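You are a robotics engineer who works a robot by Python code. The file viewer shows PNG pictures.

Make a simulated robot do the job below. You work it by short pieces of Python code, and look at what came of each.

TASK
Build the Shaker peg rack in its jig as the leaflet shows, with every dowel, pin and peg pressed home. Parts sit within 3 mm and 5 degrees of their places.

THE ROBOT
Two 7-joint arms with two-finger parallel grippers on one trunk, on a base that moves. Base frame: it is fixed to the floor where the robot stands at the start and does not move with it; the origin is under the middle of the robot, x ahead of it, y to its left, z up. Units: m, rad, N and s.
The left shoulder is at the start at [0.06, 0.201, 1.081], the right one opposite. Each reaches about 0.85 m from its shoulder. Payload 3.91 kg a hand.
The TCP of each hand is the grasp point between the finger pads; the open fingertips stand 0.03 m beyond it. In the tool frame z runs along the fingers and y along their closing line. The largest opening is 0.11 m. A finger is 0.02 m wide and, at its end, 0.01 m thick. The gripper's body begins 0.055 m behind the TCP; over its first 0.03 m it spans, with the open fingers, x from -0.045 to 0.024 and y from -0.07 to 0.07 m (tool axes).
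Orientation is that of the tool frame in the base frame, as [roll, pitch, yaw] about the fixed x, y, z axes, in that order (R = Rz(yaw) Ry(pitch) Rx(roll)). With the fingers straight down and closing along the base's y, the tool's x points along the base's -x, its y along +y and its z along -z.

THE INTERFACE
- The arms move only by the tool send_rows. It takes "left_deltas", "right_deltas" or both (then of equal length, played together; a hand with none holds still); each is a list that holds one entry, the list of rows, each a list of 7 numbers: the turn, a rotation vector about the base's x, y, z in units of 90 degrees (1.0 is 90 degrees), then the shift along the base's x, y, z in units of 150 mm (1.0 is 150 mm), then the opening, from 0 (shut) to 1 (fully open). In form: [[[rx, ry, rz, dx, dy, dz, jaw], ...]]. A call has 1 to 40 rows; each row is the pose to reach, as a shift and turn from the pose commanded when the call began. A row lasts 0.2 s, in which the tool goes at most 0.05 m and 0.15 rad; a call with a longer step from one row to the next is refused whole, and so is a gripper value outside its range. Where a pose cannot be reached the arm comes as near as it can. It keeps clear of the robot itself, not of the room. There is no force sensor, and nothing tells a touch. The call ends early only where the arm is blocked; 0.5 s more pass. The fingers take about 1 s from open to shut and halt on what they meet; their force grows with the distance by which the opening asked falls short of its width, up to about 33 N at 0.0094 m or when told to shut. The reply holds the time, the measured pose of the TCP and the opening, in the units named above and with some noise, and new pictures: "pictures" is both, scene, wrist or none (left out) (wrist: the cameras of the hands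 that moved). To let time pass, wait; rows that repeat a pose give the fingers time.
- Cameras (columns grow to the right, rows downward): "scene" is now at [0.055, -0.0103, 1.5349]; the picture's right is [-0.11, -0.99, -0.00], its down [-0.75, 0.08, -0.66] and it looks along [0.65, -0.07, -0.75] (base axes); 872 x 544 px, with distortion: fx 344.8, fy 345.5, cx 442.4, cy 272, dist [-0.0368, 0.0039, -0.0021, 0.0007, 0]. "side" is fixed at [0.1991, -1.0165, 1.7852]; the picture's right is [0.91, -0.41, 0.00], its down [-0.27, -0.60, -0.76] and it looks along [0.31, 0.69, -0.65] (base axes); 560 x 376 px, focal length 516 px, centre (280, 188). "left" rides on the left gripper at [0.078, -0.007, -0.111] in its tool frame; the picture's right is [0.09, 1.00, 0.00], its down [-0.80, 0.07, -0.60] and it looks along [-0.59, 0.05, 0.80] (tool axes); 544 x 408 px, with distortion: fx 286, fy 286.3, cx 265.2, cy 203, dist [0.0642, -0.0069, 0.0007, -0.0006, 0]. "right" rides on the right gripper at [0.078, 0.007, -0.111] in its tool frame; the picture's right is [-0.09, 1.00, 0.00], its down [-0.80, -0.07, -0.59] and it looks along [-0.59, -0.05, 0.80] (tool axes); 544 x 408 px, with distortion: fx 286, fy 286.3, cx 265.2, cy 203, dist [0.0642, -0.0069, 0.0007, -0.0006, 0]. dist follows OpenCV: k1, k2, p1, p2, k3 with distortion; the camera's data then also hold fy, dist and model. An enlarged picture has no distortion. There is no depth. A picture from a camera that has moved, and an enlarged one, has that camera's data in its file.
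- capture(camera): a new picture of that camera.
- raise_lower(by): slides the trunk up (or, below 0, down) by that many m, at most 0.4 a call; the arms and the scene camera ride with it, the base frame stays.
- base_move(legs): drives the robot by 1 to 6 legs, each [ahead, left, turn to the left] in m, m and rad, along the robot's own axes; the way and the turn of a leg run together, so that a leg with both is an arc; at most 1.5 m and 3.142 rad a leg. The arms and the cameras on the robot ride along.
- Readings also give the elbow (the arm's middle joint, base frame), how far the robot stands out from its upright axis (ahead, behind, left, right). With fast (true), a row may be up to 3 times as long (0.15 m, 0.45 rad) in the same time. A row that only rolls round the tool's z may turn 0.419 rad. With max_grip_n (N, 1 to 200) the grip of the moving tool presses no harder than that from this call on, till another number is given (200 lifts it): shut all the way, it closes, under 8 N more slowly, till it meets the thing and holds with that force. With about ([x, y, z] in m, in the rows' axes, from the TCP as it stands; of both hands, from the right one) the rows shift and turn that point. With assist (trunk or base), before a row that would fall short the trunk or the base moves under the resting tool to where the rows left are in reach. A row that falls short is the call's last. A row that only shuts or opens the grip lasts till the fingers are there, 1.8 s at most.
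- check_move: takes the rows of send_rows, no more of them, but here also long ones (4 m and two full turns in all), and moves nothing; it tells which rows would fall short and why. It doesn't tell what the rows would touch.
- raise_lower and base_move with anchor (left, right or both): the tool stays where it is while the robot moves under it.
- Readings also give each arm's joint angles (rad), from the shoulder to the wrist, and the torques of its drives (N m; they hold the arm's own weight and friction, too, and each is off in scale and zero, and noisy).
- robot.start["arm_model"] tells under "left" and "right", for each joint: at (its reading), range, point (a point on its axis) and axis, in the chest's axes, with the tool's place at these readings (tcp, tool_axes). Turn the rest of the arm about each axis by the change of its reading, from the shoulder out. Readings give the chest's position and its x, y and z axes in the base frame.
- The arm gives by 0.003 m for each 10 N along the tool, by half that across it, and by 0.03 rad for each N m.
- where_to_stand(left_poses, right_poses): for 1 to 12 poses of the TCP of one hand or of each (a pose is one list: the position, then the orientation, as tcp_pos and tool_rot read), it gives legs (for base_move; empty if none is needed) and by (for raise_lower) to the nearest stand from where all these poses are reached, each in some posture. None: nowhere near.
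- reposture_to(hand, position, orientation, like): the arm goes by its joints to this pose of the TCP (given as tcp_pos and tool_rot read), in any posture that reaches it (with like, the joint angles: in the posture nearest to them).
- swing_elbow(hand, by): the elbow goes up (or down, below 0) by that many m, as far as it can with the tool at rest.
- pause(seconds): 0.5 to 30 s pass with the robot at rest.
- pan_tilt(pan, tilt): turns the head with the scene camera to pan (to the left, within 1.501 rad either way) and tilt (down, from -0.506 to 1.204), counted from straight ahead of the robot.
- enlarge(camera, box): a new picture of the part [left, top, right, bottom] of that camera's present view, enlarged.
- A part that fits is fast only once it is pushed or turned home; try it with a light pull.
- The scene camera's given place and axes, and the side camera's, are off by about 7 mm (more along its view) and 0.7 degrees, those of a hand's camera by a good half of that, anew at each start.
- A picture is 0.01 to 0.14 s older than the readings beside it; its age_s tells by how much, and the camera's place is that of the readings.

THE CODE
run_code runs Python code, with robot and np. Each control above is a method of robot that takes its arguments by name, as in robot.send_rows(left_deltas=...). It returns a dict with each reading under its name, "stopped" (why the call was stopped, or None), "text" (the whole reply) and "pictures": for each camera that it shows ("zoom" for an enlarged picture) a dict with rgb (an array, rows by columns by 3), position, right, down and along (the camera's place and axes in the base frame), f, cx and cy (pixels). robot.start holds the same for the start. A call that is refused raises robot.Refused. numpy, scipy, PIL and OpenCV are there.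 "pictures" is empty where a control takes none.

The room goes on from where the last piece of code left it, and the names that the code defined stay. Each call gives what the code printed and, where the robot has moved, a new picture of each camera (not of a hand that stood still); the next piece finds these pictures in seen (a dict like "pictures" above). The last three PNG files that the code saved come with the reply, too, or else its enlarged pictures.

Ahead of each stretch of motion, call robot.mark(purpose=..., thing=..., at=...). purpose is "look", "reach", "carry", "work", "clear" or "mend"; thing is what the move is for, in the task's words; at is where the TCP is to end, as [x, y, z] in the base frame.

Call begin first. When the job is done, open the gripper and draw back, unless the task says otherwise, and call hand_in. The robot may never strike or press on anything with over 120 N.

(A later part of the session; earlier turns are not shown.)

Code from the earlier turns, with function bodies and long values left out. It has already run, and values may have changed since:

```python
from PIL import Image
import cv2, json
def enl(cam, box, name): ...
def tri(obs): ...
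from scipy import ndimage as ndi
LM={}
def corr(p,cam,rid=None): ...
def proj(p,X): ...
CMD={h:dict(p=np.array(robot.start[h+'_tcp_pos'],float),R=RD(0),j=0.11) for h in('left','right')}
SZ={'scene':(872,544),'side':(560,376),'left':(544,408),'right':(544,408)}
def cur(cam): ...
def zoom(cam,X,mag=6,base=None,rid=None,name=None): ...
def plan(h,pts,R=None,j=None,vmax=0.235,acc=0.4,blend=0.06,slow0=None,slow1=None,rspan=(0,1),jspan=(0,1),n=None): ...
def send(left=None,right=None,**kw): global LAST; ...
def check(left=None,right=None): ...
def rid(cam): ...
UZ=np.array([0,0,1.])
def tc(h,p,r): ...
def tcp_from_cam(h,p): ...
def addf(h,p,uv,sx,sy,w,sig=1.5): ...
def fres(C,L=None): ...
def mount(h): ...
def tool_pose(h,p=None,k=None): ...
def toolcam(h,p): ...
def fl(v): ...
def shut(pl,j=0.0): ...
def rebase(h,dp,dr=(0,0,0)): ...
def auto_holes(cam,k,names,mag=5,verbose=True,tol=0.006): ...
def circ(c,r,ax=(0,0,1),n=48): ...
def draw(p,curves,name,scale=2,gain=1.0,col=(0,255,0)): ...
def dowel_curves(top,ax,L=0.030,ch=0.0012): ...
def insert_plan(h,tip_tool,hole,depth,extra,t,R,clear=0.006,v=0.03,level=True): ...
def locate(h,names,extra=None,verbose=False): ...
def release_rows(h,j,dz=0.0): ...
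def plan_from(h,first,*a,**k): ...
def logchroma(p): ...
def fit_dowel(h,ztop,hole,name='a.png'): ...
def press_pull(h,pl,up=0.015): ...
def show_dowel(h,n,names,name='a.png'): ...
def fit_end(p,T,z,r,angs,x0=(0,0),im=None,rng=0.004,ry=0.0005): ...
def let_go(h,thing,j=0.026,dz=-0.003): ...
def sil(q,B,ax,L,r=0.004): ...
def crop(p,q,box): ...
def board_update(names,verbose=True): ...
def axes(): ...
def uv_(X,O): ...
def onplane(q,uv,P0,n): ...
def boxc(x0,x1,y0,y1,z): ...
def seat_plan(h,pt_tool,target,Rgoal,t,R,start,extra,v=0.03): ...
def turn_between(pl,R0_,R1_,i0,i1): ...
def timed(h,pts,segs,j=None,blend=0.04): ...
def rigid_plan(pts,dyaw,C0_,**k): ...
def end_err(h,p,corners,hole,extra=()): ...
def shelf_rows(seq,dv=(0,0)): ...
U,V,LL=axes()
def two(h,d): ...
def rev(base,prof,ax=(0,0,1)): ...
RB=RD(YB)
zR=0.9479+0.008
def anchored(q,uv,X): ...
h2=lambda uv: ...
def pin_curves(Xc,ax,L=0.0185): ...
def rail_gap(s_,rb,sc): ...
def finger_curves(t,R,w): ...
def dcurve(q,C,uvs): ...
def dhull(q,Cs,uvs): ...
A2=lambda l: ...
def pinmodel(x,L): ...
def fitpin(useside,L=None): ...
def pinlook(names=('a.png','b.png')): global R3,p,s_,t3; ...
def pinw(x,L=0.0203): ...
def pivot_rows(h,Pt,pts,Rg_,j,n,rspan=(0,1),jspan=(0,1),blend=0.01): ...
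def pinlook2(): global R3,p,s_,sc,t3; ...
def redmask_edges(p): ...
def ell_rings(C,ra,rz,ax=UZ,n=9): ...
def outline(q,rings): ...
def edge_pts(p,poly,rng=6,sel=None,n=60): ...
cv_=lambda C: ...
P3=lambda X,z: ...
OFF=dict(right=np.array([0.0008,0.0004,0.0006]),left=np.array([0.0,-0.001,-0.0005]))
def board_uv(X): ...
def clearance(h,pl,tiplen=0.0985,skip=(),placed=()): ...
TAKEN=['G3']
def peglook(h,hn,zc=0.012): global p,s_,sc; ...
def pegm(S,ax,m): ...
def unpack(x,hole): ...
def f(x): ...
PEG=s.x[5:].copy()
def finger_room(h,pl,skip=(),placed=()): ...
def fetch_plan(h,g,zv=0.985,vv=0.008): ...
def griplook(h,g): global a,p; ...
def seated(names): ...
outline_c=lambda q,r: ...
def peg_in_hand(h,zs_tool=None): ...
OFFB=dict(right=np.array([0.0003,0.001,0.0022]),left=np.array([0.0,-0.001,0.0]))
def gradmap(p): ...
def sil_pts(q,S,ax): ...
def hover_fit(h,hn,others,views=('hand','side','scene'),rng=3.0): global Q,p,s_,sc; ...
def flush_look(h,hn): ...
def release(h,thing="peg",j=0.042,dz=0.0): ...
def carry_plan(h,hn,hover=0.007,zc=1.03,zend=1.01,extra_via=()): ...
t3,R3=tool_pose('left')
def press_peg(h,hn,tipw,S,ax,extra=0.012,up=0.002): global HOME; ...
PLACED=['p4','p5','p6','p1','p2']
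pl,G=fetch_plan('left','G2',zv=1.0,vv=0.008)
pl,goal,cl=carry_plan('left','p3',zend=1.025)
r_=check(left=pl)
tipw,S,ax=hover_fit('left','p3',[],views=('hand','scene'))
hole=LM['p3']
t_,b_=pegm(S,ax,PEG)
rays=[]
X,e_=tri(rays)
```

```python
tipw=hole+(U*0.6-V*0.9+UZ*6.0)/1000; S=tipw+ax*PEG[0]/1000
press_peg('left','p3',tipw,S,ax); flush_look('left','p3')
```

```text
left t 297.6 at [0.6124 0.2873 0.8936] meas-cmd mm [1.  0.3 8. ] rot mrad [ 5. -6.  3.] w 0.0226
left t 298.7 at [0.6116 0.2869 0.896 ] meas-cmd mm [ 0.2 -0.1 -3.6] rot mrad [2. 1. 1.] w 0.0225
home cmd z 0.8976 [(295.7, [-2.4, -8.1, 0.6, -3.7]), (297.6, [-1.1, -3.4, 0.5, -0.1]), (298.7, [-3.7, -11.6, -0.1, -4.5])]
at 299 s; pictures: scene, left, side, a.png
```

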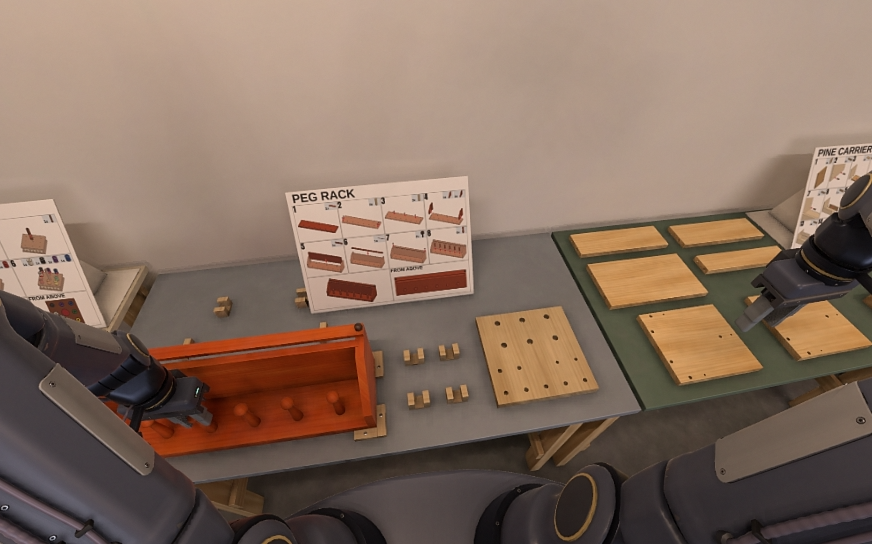

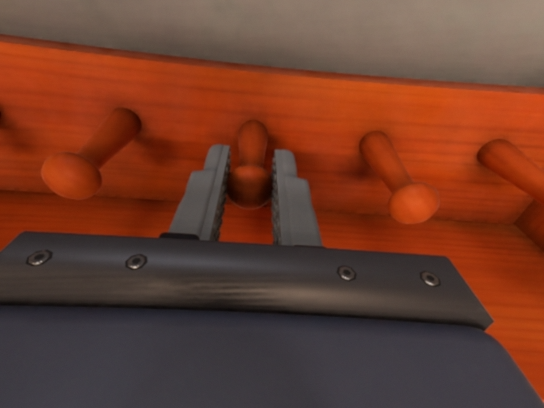

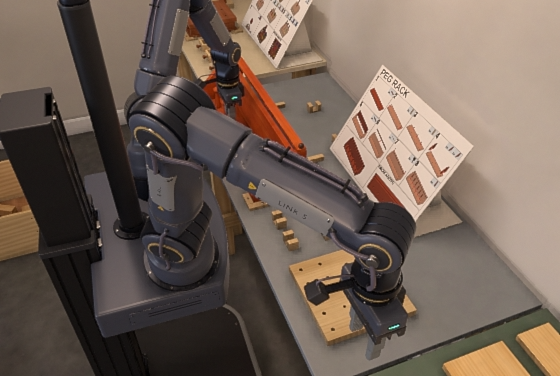

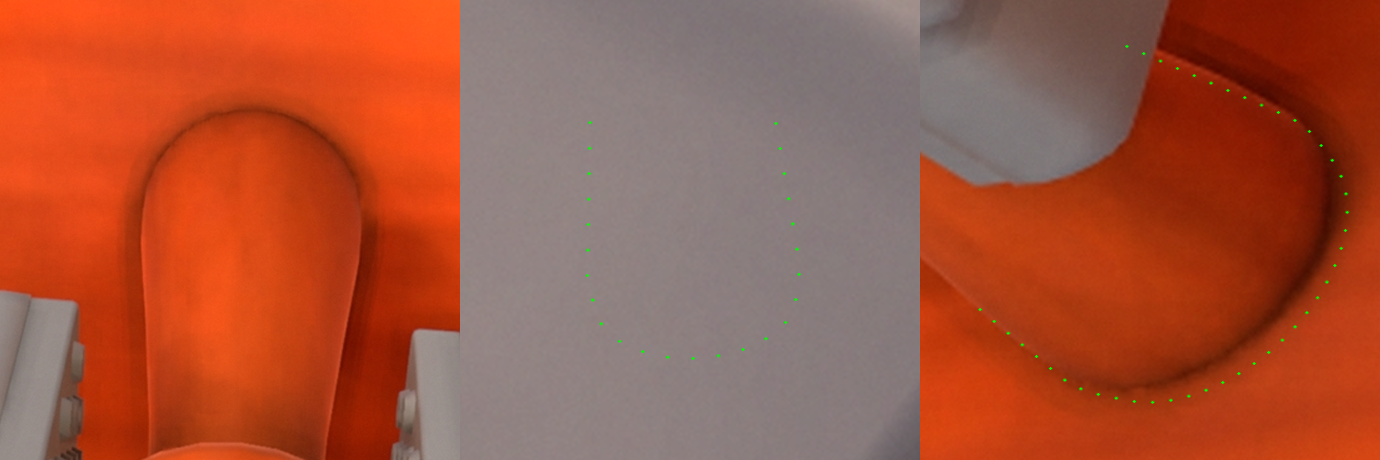

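```python
c=CMD['left']; g=c['p']-UZ*0.006
robot.mark(purpose="work",thing="peg",at=fl(g))
send(left=plan('left',[g],vmax=0.03,acc=0.15)); flush_look('left','p3')
z=zoom('scene',LM['p3']+UZ*0.02-U*0.04,7); draw(z,[(corr(z,'scene'),pegm(LM[k],UZ,PEG)[1][0]) for k in('p3','p4')],'b.png',1,1.4)
```

```text
left t 300.2 at [0.6114 0.2858 0.8941] meas-cmd mm [ 0.  -1.2  0.5] rot mrad [3. 1. 1.] w 0.0225
at 300 s; pictures: scene, side, a.png, b.png
```

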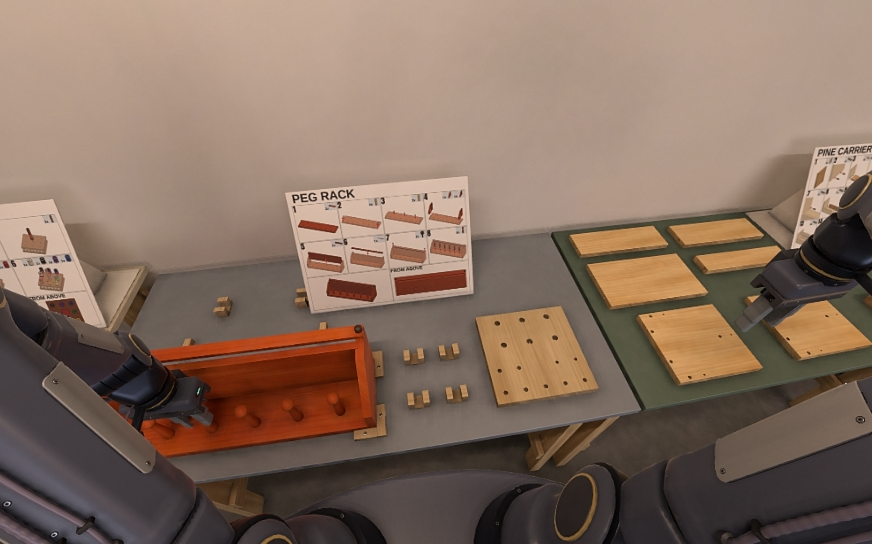

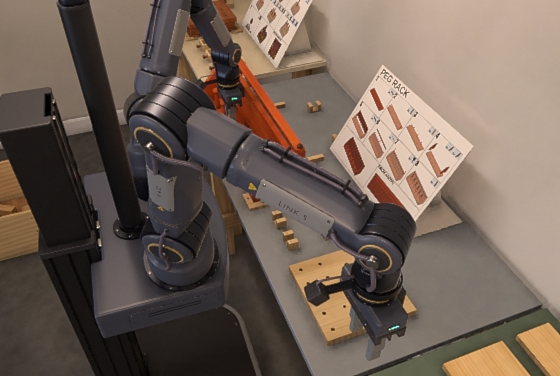

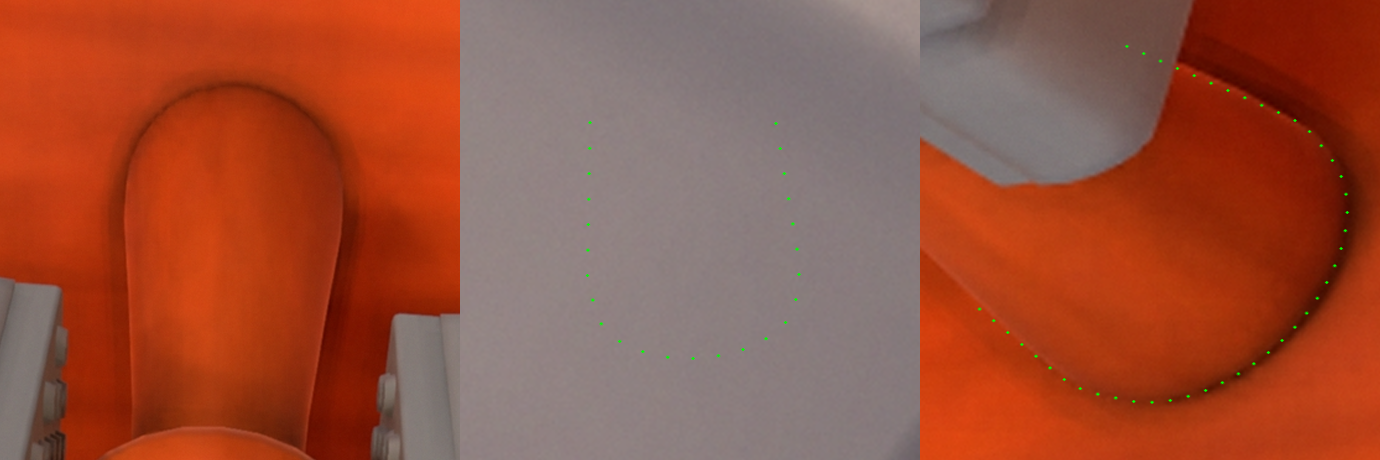

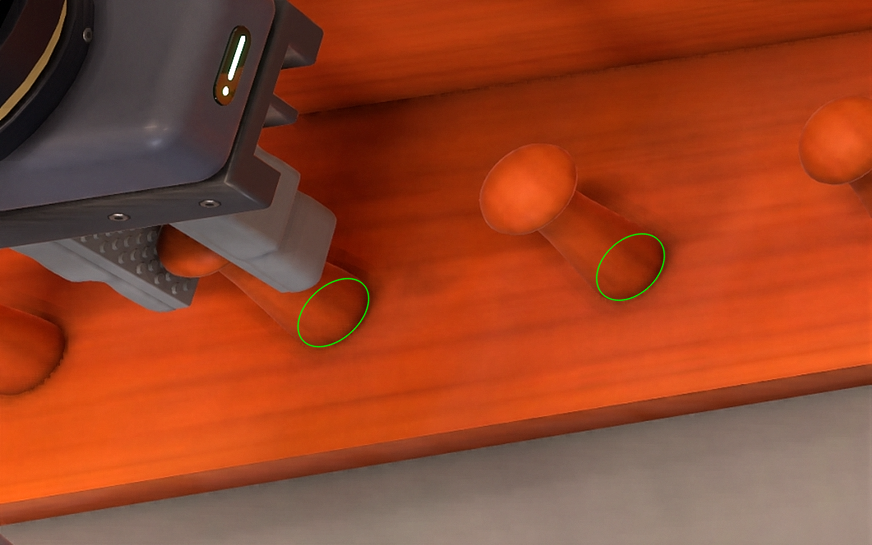

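```python
PLACED=['p1','p2','p3','p4','p5','p6']
release('left')
c=CMD['left']; END=np.array([0.575,0.45,1.12])
pl=plan('left',[P3(c['p'],1.01),END],RB,0.06,blend=[0.06],slow0=(0.012,0.09),jspan=(0.5,1)); r_=check(left=pl); print(r_,finger_room('left',pl,TAKEN,PLACED)); assert 'every' in r_
robot.mark(purpose="clear",thing="peg rack",at=fl(END))
send(left=pl)
z=enl('scene',[30,290,410,500],'a.png'); z2=enl('left',[0,0,400,300],'b.png'); z3=enl('scene',[280,170,480,315],'c.png')
```

```text
left t 301.0 at [0.6121 0.2868 0.8934] meas-cmd mm [ 0.7 -0.2 -0.2] rot mrad [3. 1. 1.] w 0.0424
every row is in reach {'p3': np.float64(60.9), 'p2': np.float64(98.1)}
left t 303.3 at [0.5754 0.4493 1.1185] meas-cmd mm [ 0.4 -0.7 -1.5] rot mrad [-1. -1.  1.] w 0.0606
at 303 s; pictures: scene, left, side, a.png, b.png, c.png
```

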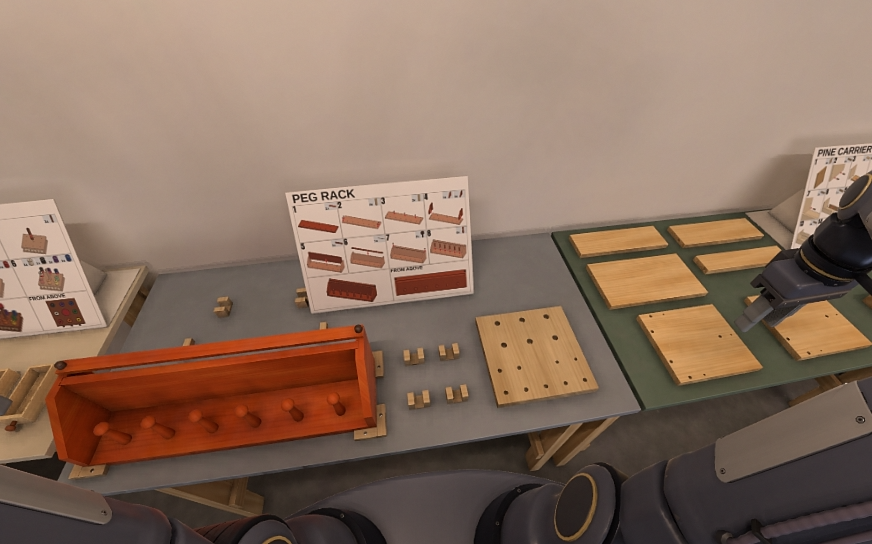

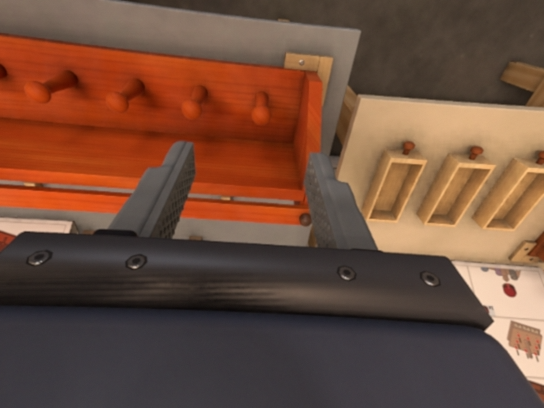

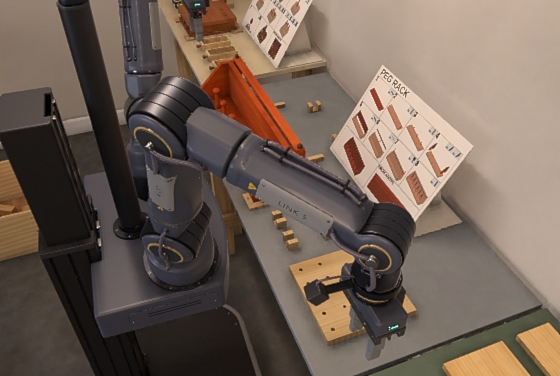

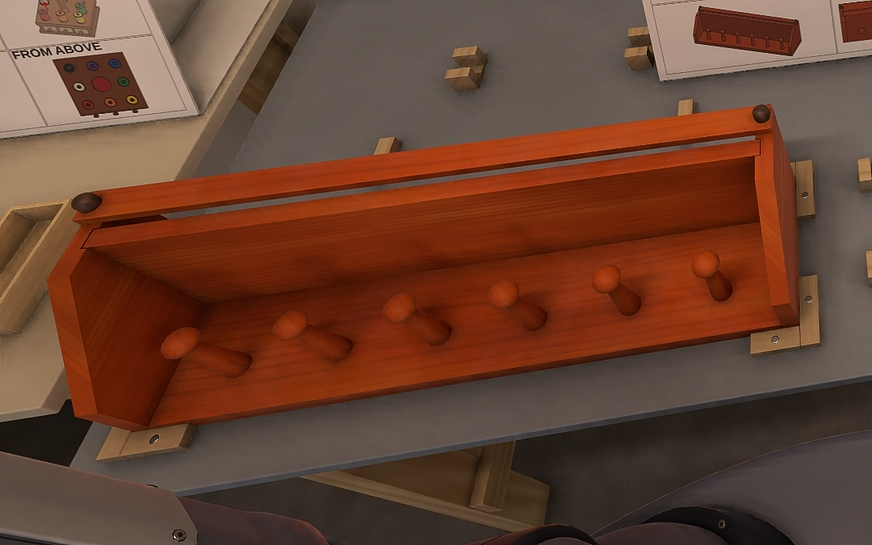

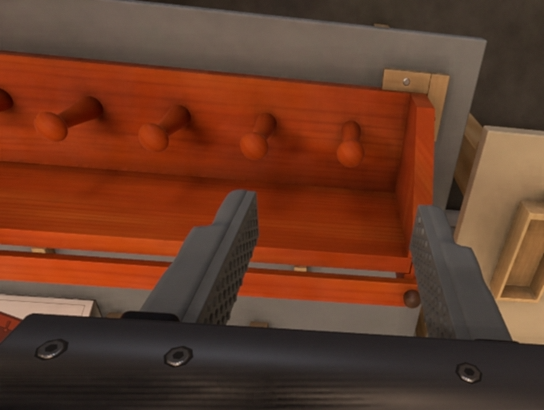

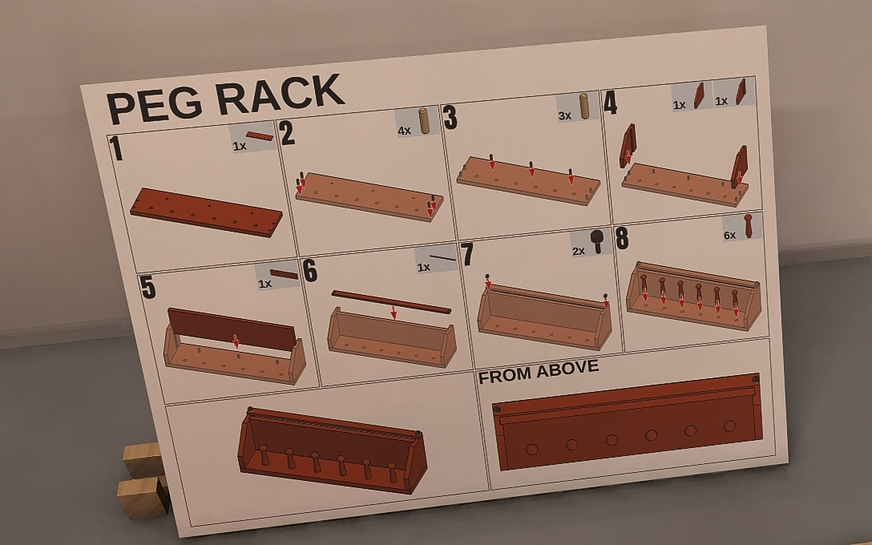

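```python
def tile(cam,X,half,curves=(),gain=1.4,N=400):
    base=cur(cam); dist=np.linalg.norm(X-base['position']); mag=min(20,max(1.5,SZ[cam][1]/2/(half*1.5*base['f']/dist)))
    pp=zoom(cam,X,mag,base); q=corr(pp,cam); c0=proj(q,X); w=np.abs(proj(q,circ(X,half,X-q['position']))-c0).max(); k=N/(2*w)
    A=np.array([[k,0,N/2-k*c0[0]],[0,k,N/2-k*c0[1]]]); im=cv2.warpAffine(np.clip(pp['rgb']*gain,0,255).astype(np.uint8),A,(N,N),flags=cv2.INTER_CUBIC)
    for C in curves:
        for u_,v_ in (C(q) if callable(C) else proj(q,C))@A[:,:2].T+A[:,2]: cv2.circle(im,(int(round(u_*16)),int(round(v_*16))),12,(0,255,0),-1,cv2.LINE_AA,4)
    return im
T_=[tile('scene',LM[k]+UZ*0.036,0.04,[lambda q,k=k:sil_pts(q,LM[k],UZ)[1][0][::4],lambda q,k=k:outline(q,ell_rings(LM[k]+UZ*0.0675,0.012,0.0085,n=21))[::3]]) for k in PLACED]
Image.fromarray(np.vstack([np.hstack(T_[:3]),np.hstack(T_[3:])])).save('a.png')
HR=P3(LM['tR'],zR); HL=P3(LM['tL'],zR)
T_=[tile('scene',HL-V*0.012,0.035),tile('left',HL-V*0.012,0.035),tile('side',HL-V*0.012,0.035),tile('scene',HR-V*0.012,0.035),tile('side',HR-V*0.012,0.035),tile('right',HR-V*0.012,0.05)]
Image.fromarray(np.vstack([np.hstack(T_[:3]),np.hstack(T_[3:])])).save('b.png')
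T_=[tile('scene',LM['dL1']-V*0.01,0.035),tile('left',LM['dL1']-V*0.005,0.04),tile('scene',LM['s1']+U*0.08-V*0.012,0.035),tile('scene',LM['dR1']-V*0.01,0.035),tile('scene',LM['dR2']+V*0.04,0.045),tile('scene',LM['s3']-U*0.06-V*0.012,0.035)]
Image.fromarray(np.vstack([np.hstack(T_[:3]),np.hstack(T_[3:])])).save('c.png')
```

```text
at 303 s; pictures: a.png, b.png, c.png
```

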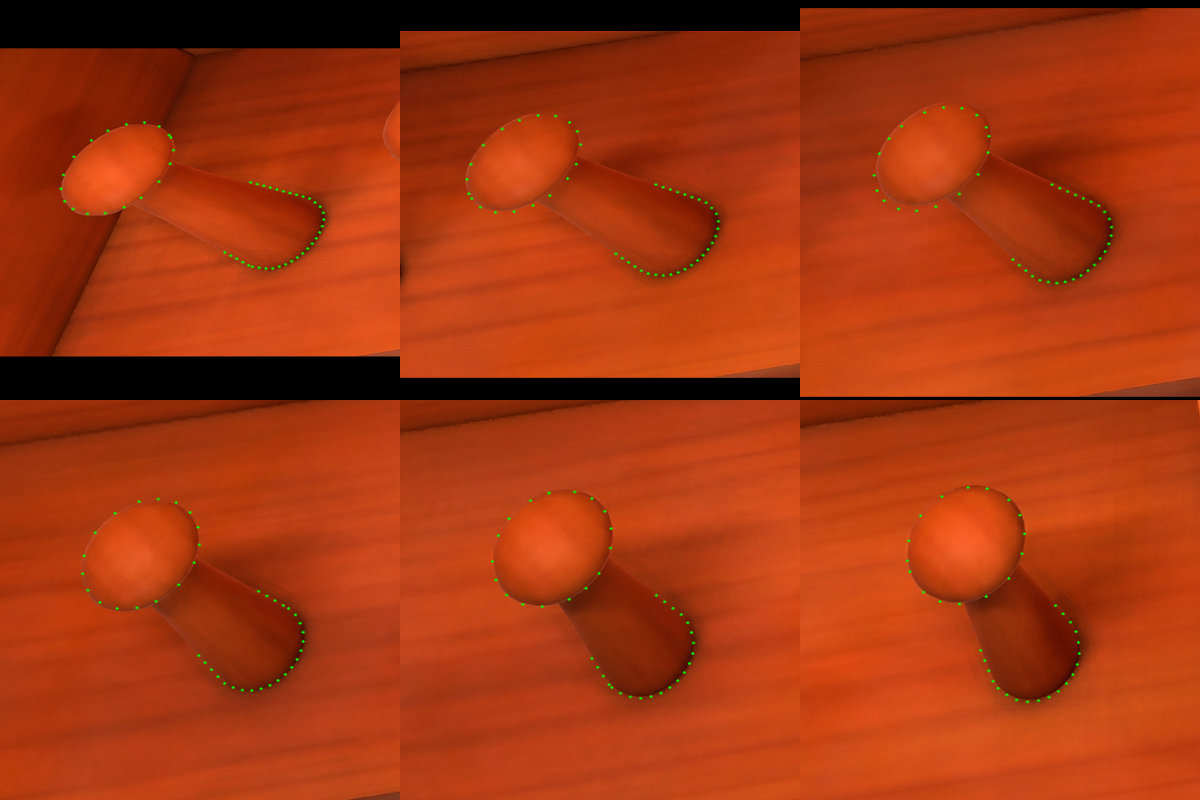

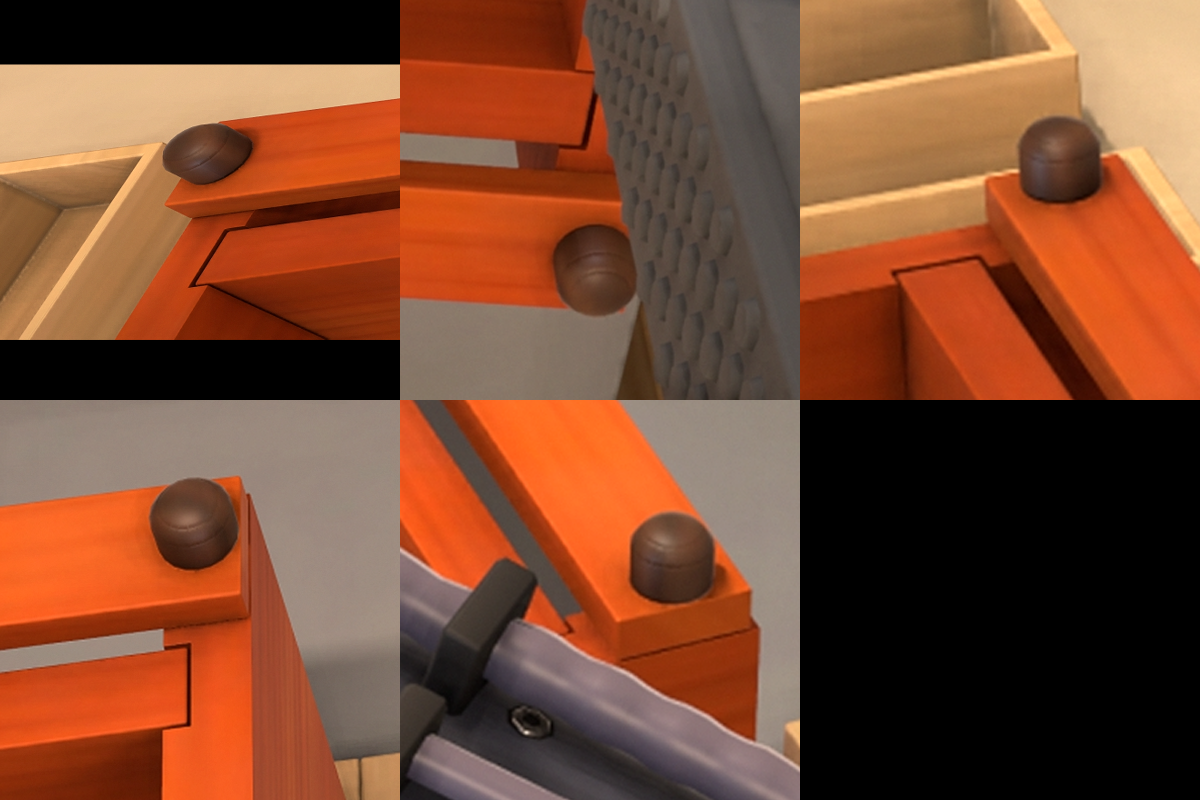

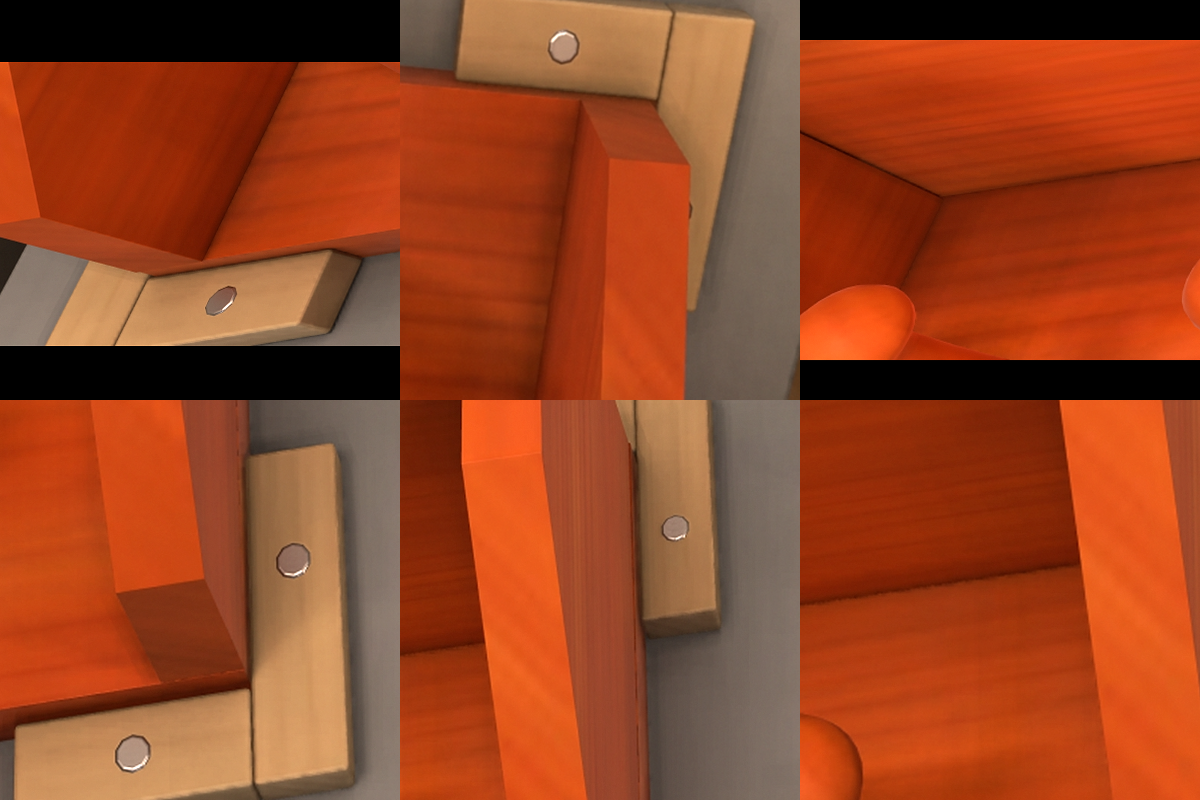

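```python
def best_shift(pp,pts,nr,rng=14):
    G_=gradmap(pp); gx,gy=np.meshgrid(np.arange(-rng,rng+.1,.25),np.arange(-rng,rng+.1,.25)); M=0
    for x,n in zip(pts,nr): M=M+np.tanh(sum((ndi.map_coordinates(g[...,0],[x[1]+gy,x[0]+gx],order=1)*n[0]+ndi.map_coordinates(g[...,1],[x[1]+gy,x[0]+gx],order=1)*n[1])**2 for g in G_)**.5/0.04)
    i=np.unravel_index(M.argmax(),M.shape); return np.array([gx[i],gy[i]]),M.max()/len(pts)
T_=[]
for k in ['p1','p2','p3','p4']:
    C=LM[k]+UZ*0.0675; rs=[]
    for cam,mag in(('scene',12),('left',6)):
        pp=zoom(cam,C,mag); q=corr(pp,cam); P=outline(q,ell_rings(C,0.012,0.0085,n=21)); d=np.roll(P,-1,0)-np.roll(P,1,0); n=d[:,::-1]*[1,-1]; n/=np.linalg.norm(n,axis=1)[:,None]
        sft,sc_=best_shift(pp,P,n); rs.append((q,proj(q,C)+sft))
    X,e_=tri(rs); print(k,'head offset u,v,z mm',uv_(X,C).round(1),e_)
    T_.append(tile('left',LM[k]+UZ*0.01,0.025,N=330))
Image.fromarray(np.hstack(T_)).save('a.png')
```

```text
p1 head offset u,v,z mm [ 0.5  0.  -0.9] [0.0001, 0.0001]
p2 head offset u,v,z mm [ 1.   1.  -0.4] [0.0001, 0.0001]
p3 head offset u,v,z mm [ 0.3  1.7 -0.5] [0.0002, 0.0002]
p4 head offset u,v,z mm [ 0.7  0.2 -0.9] [0.0002, 0.0002]
at 303 s; pictures: a.png
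```

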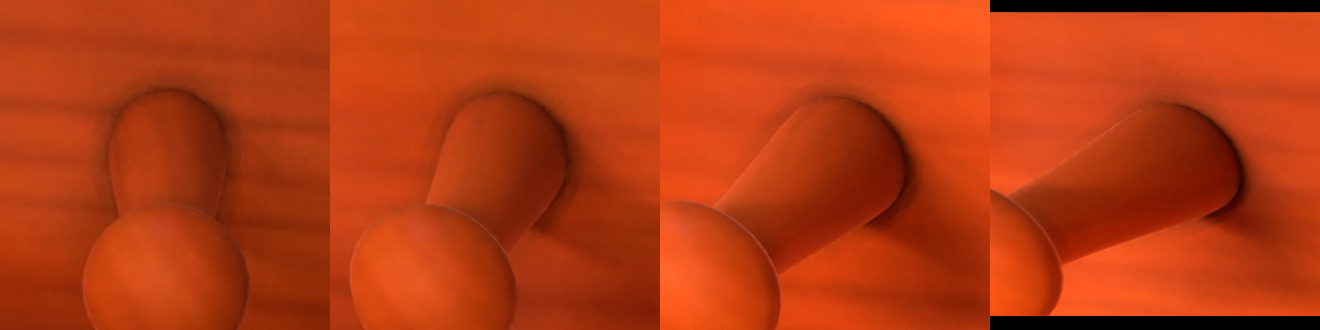

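Request:
hand_in()

```text
Handed in.
```

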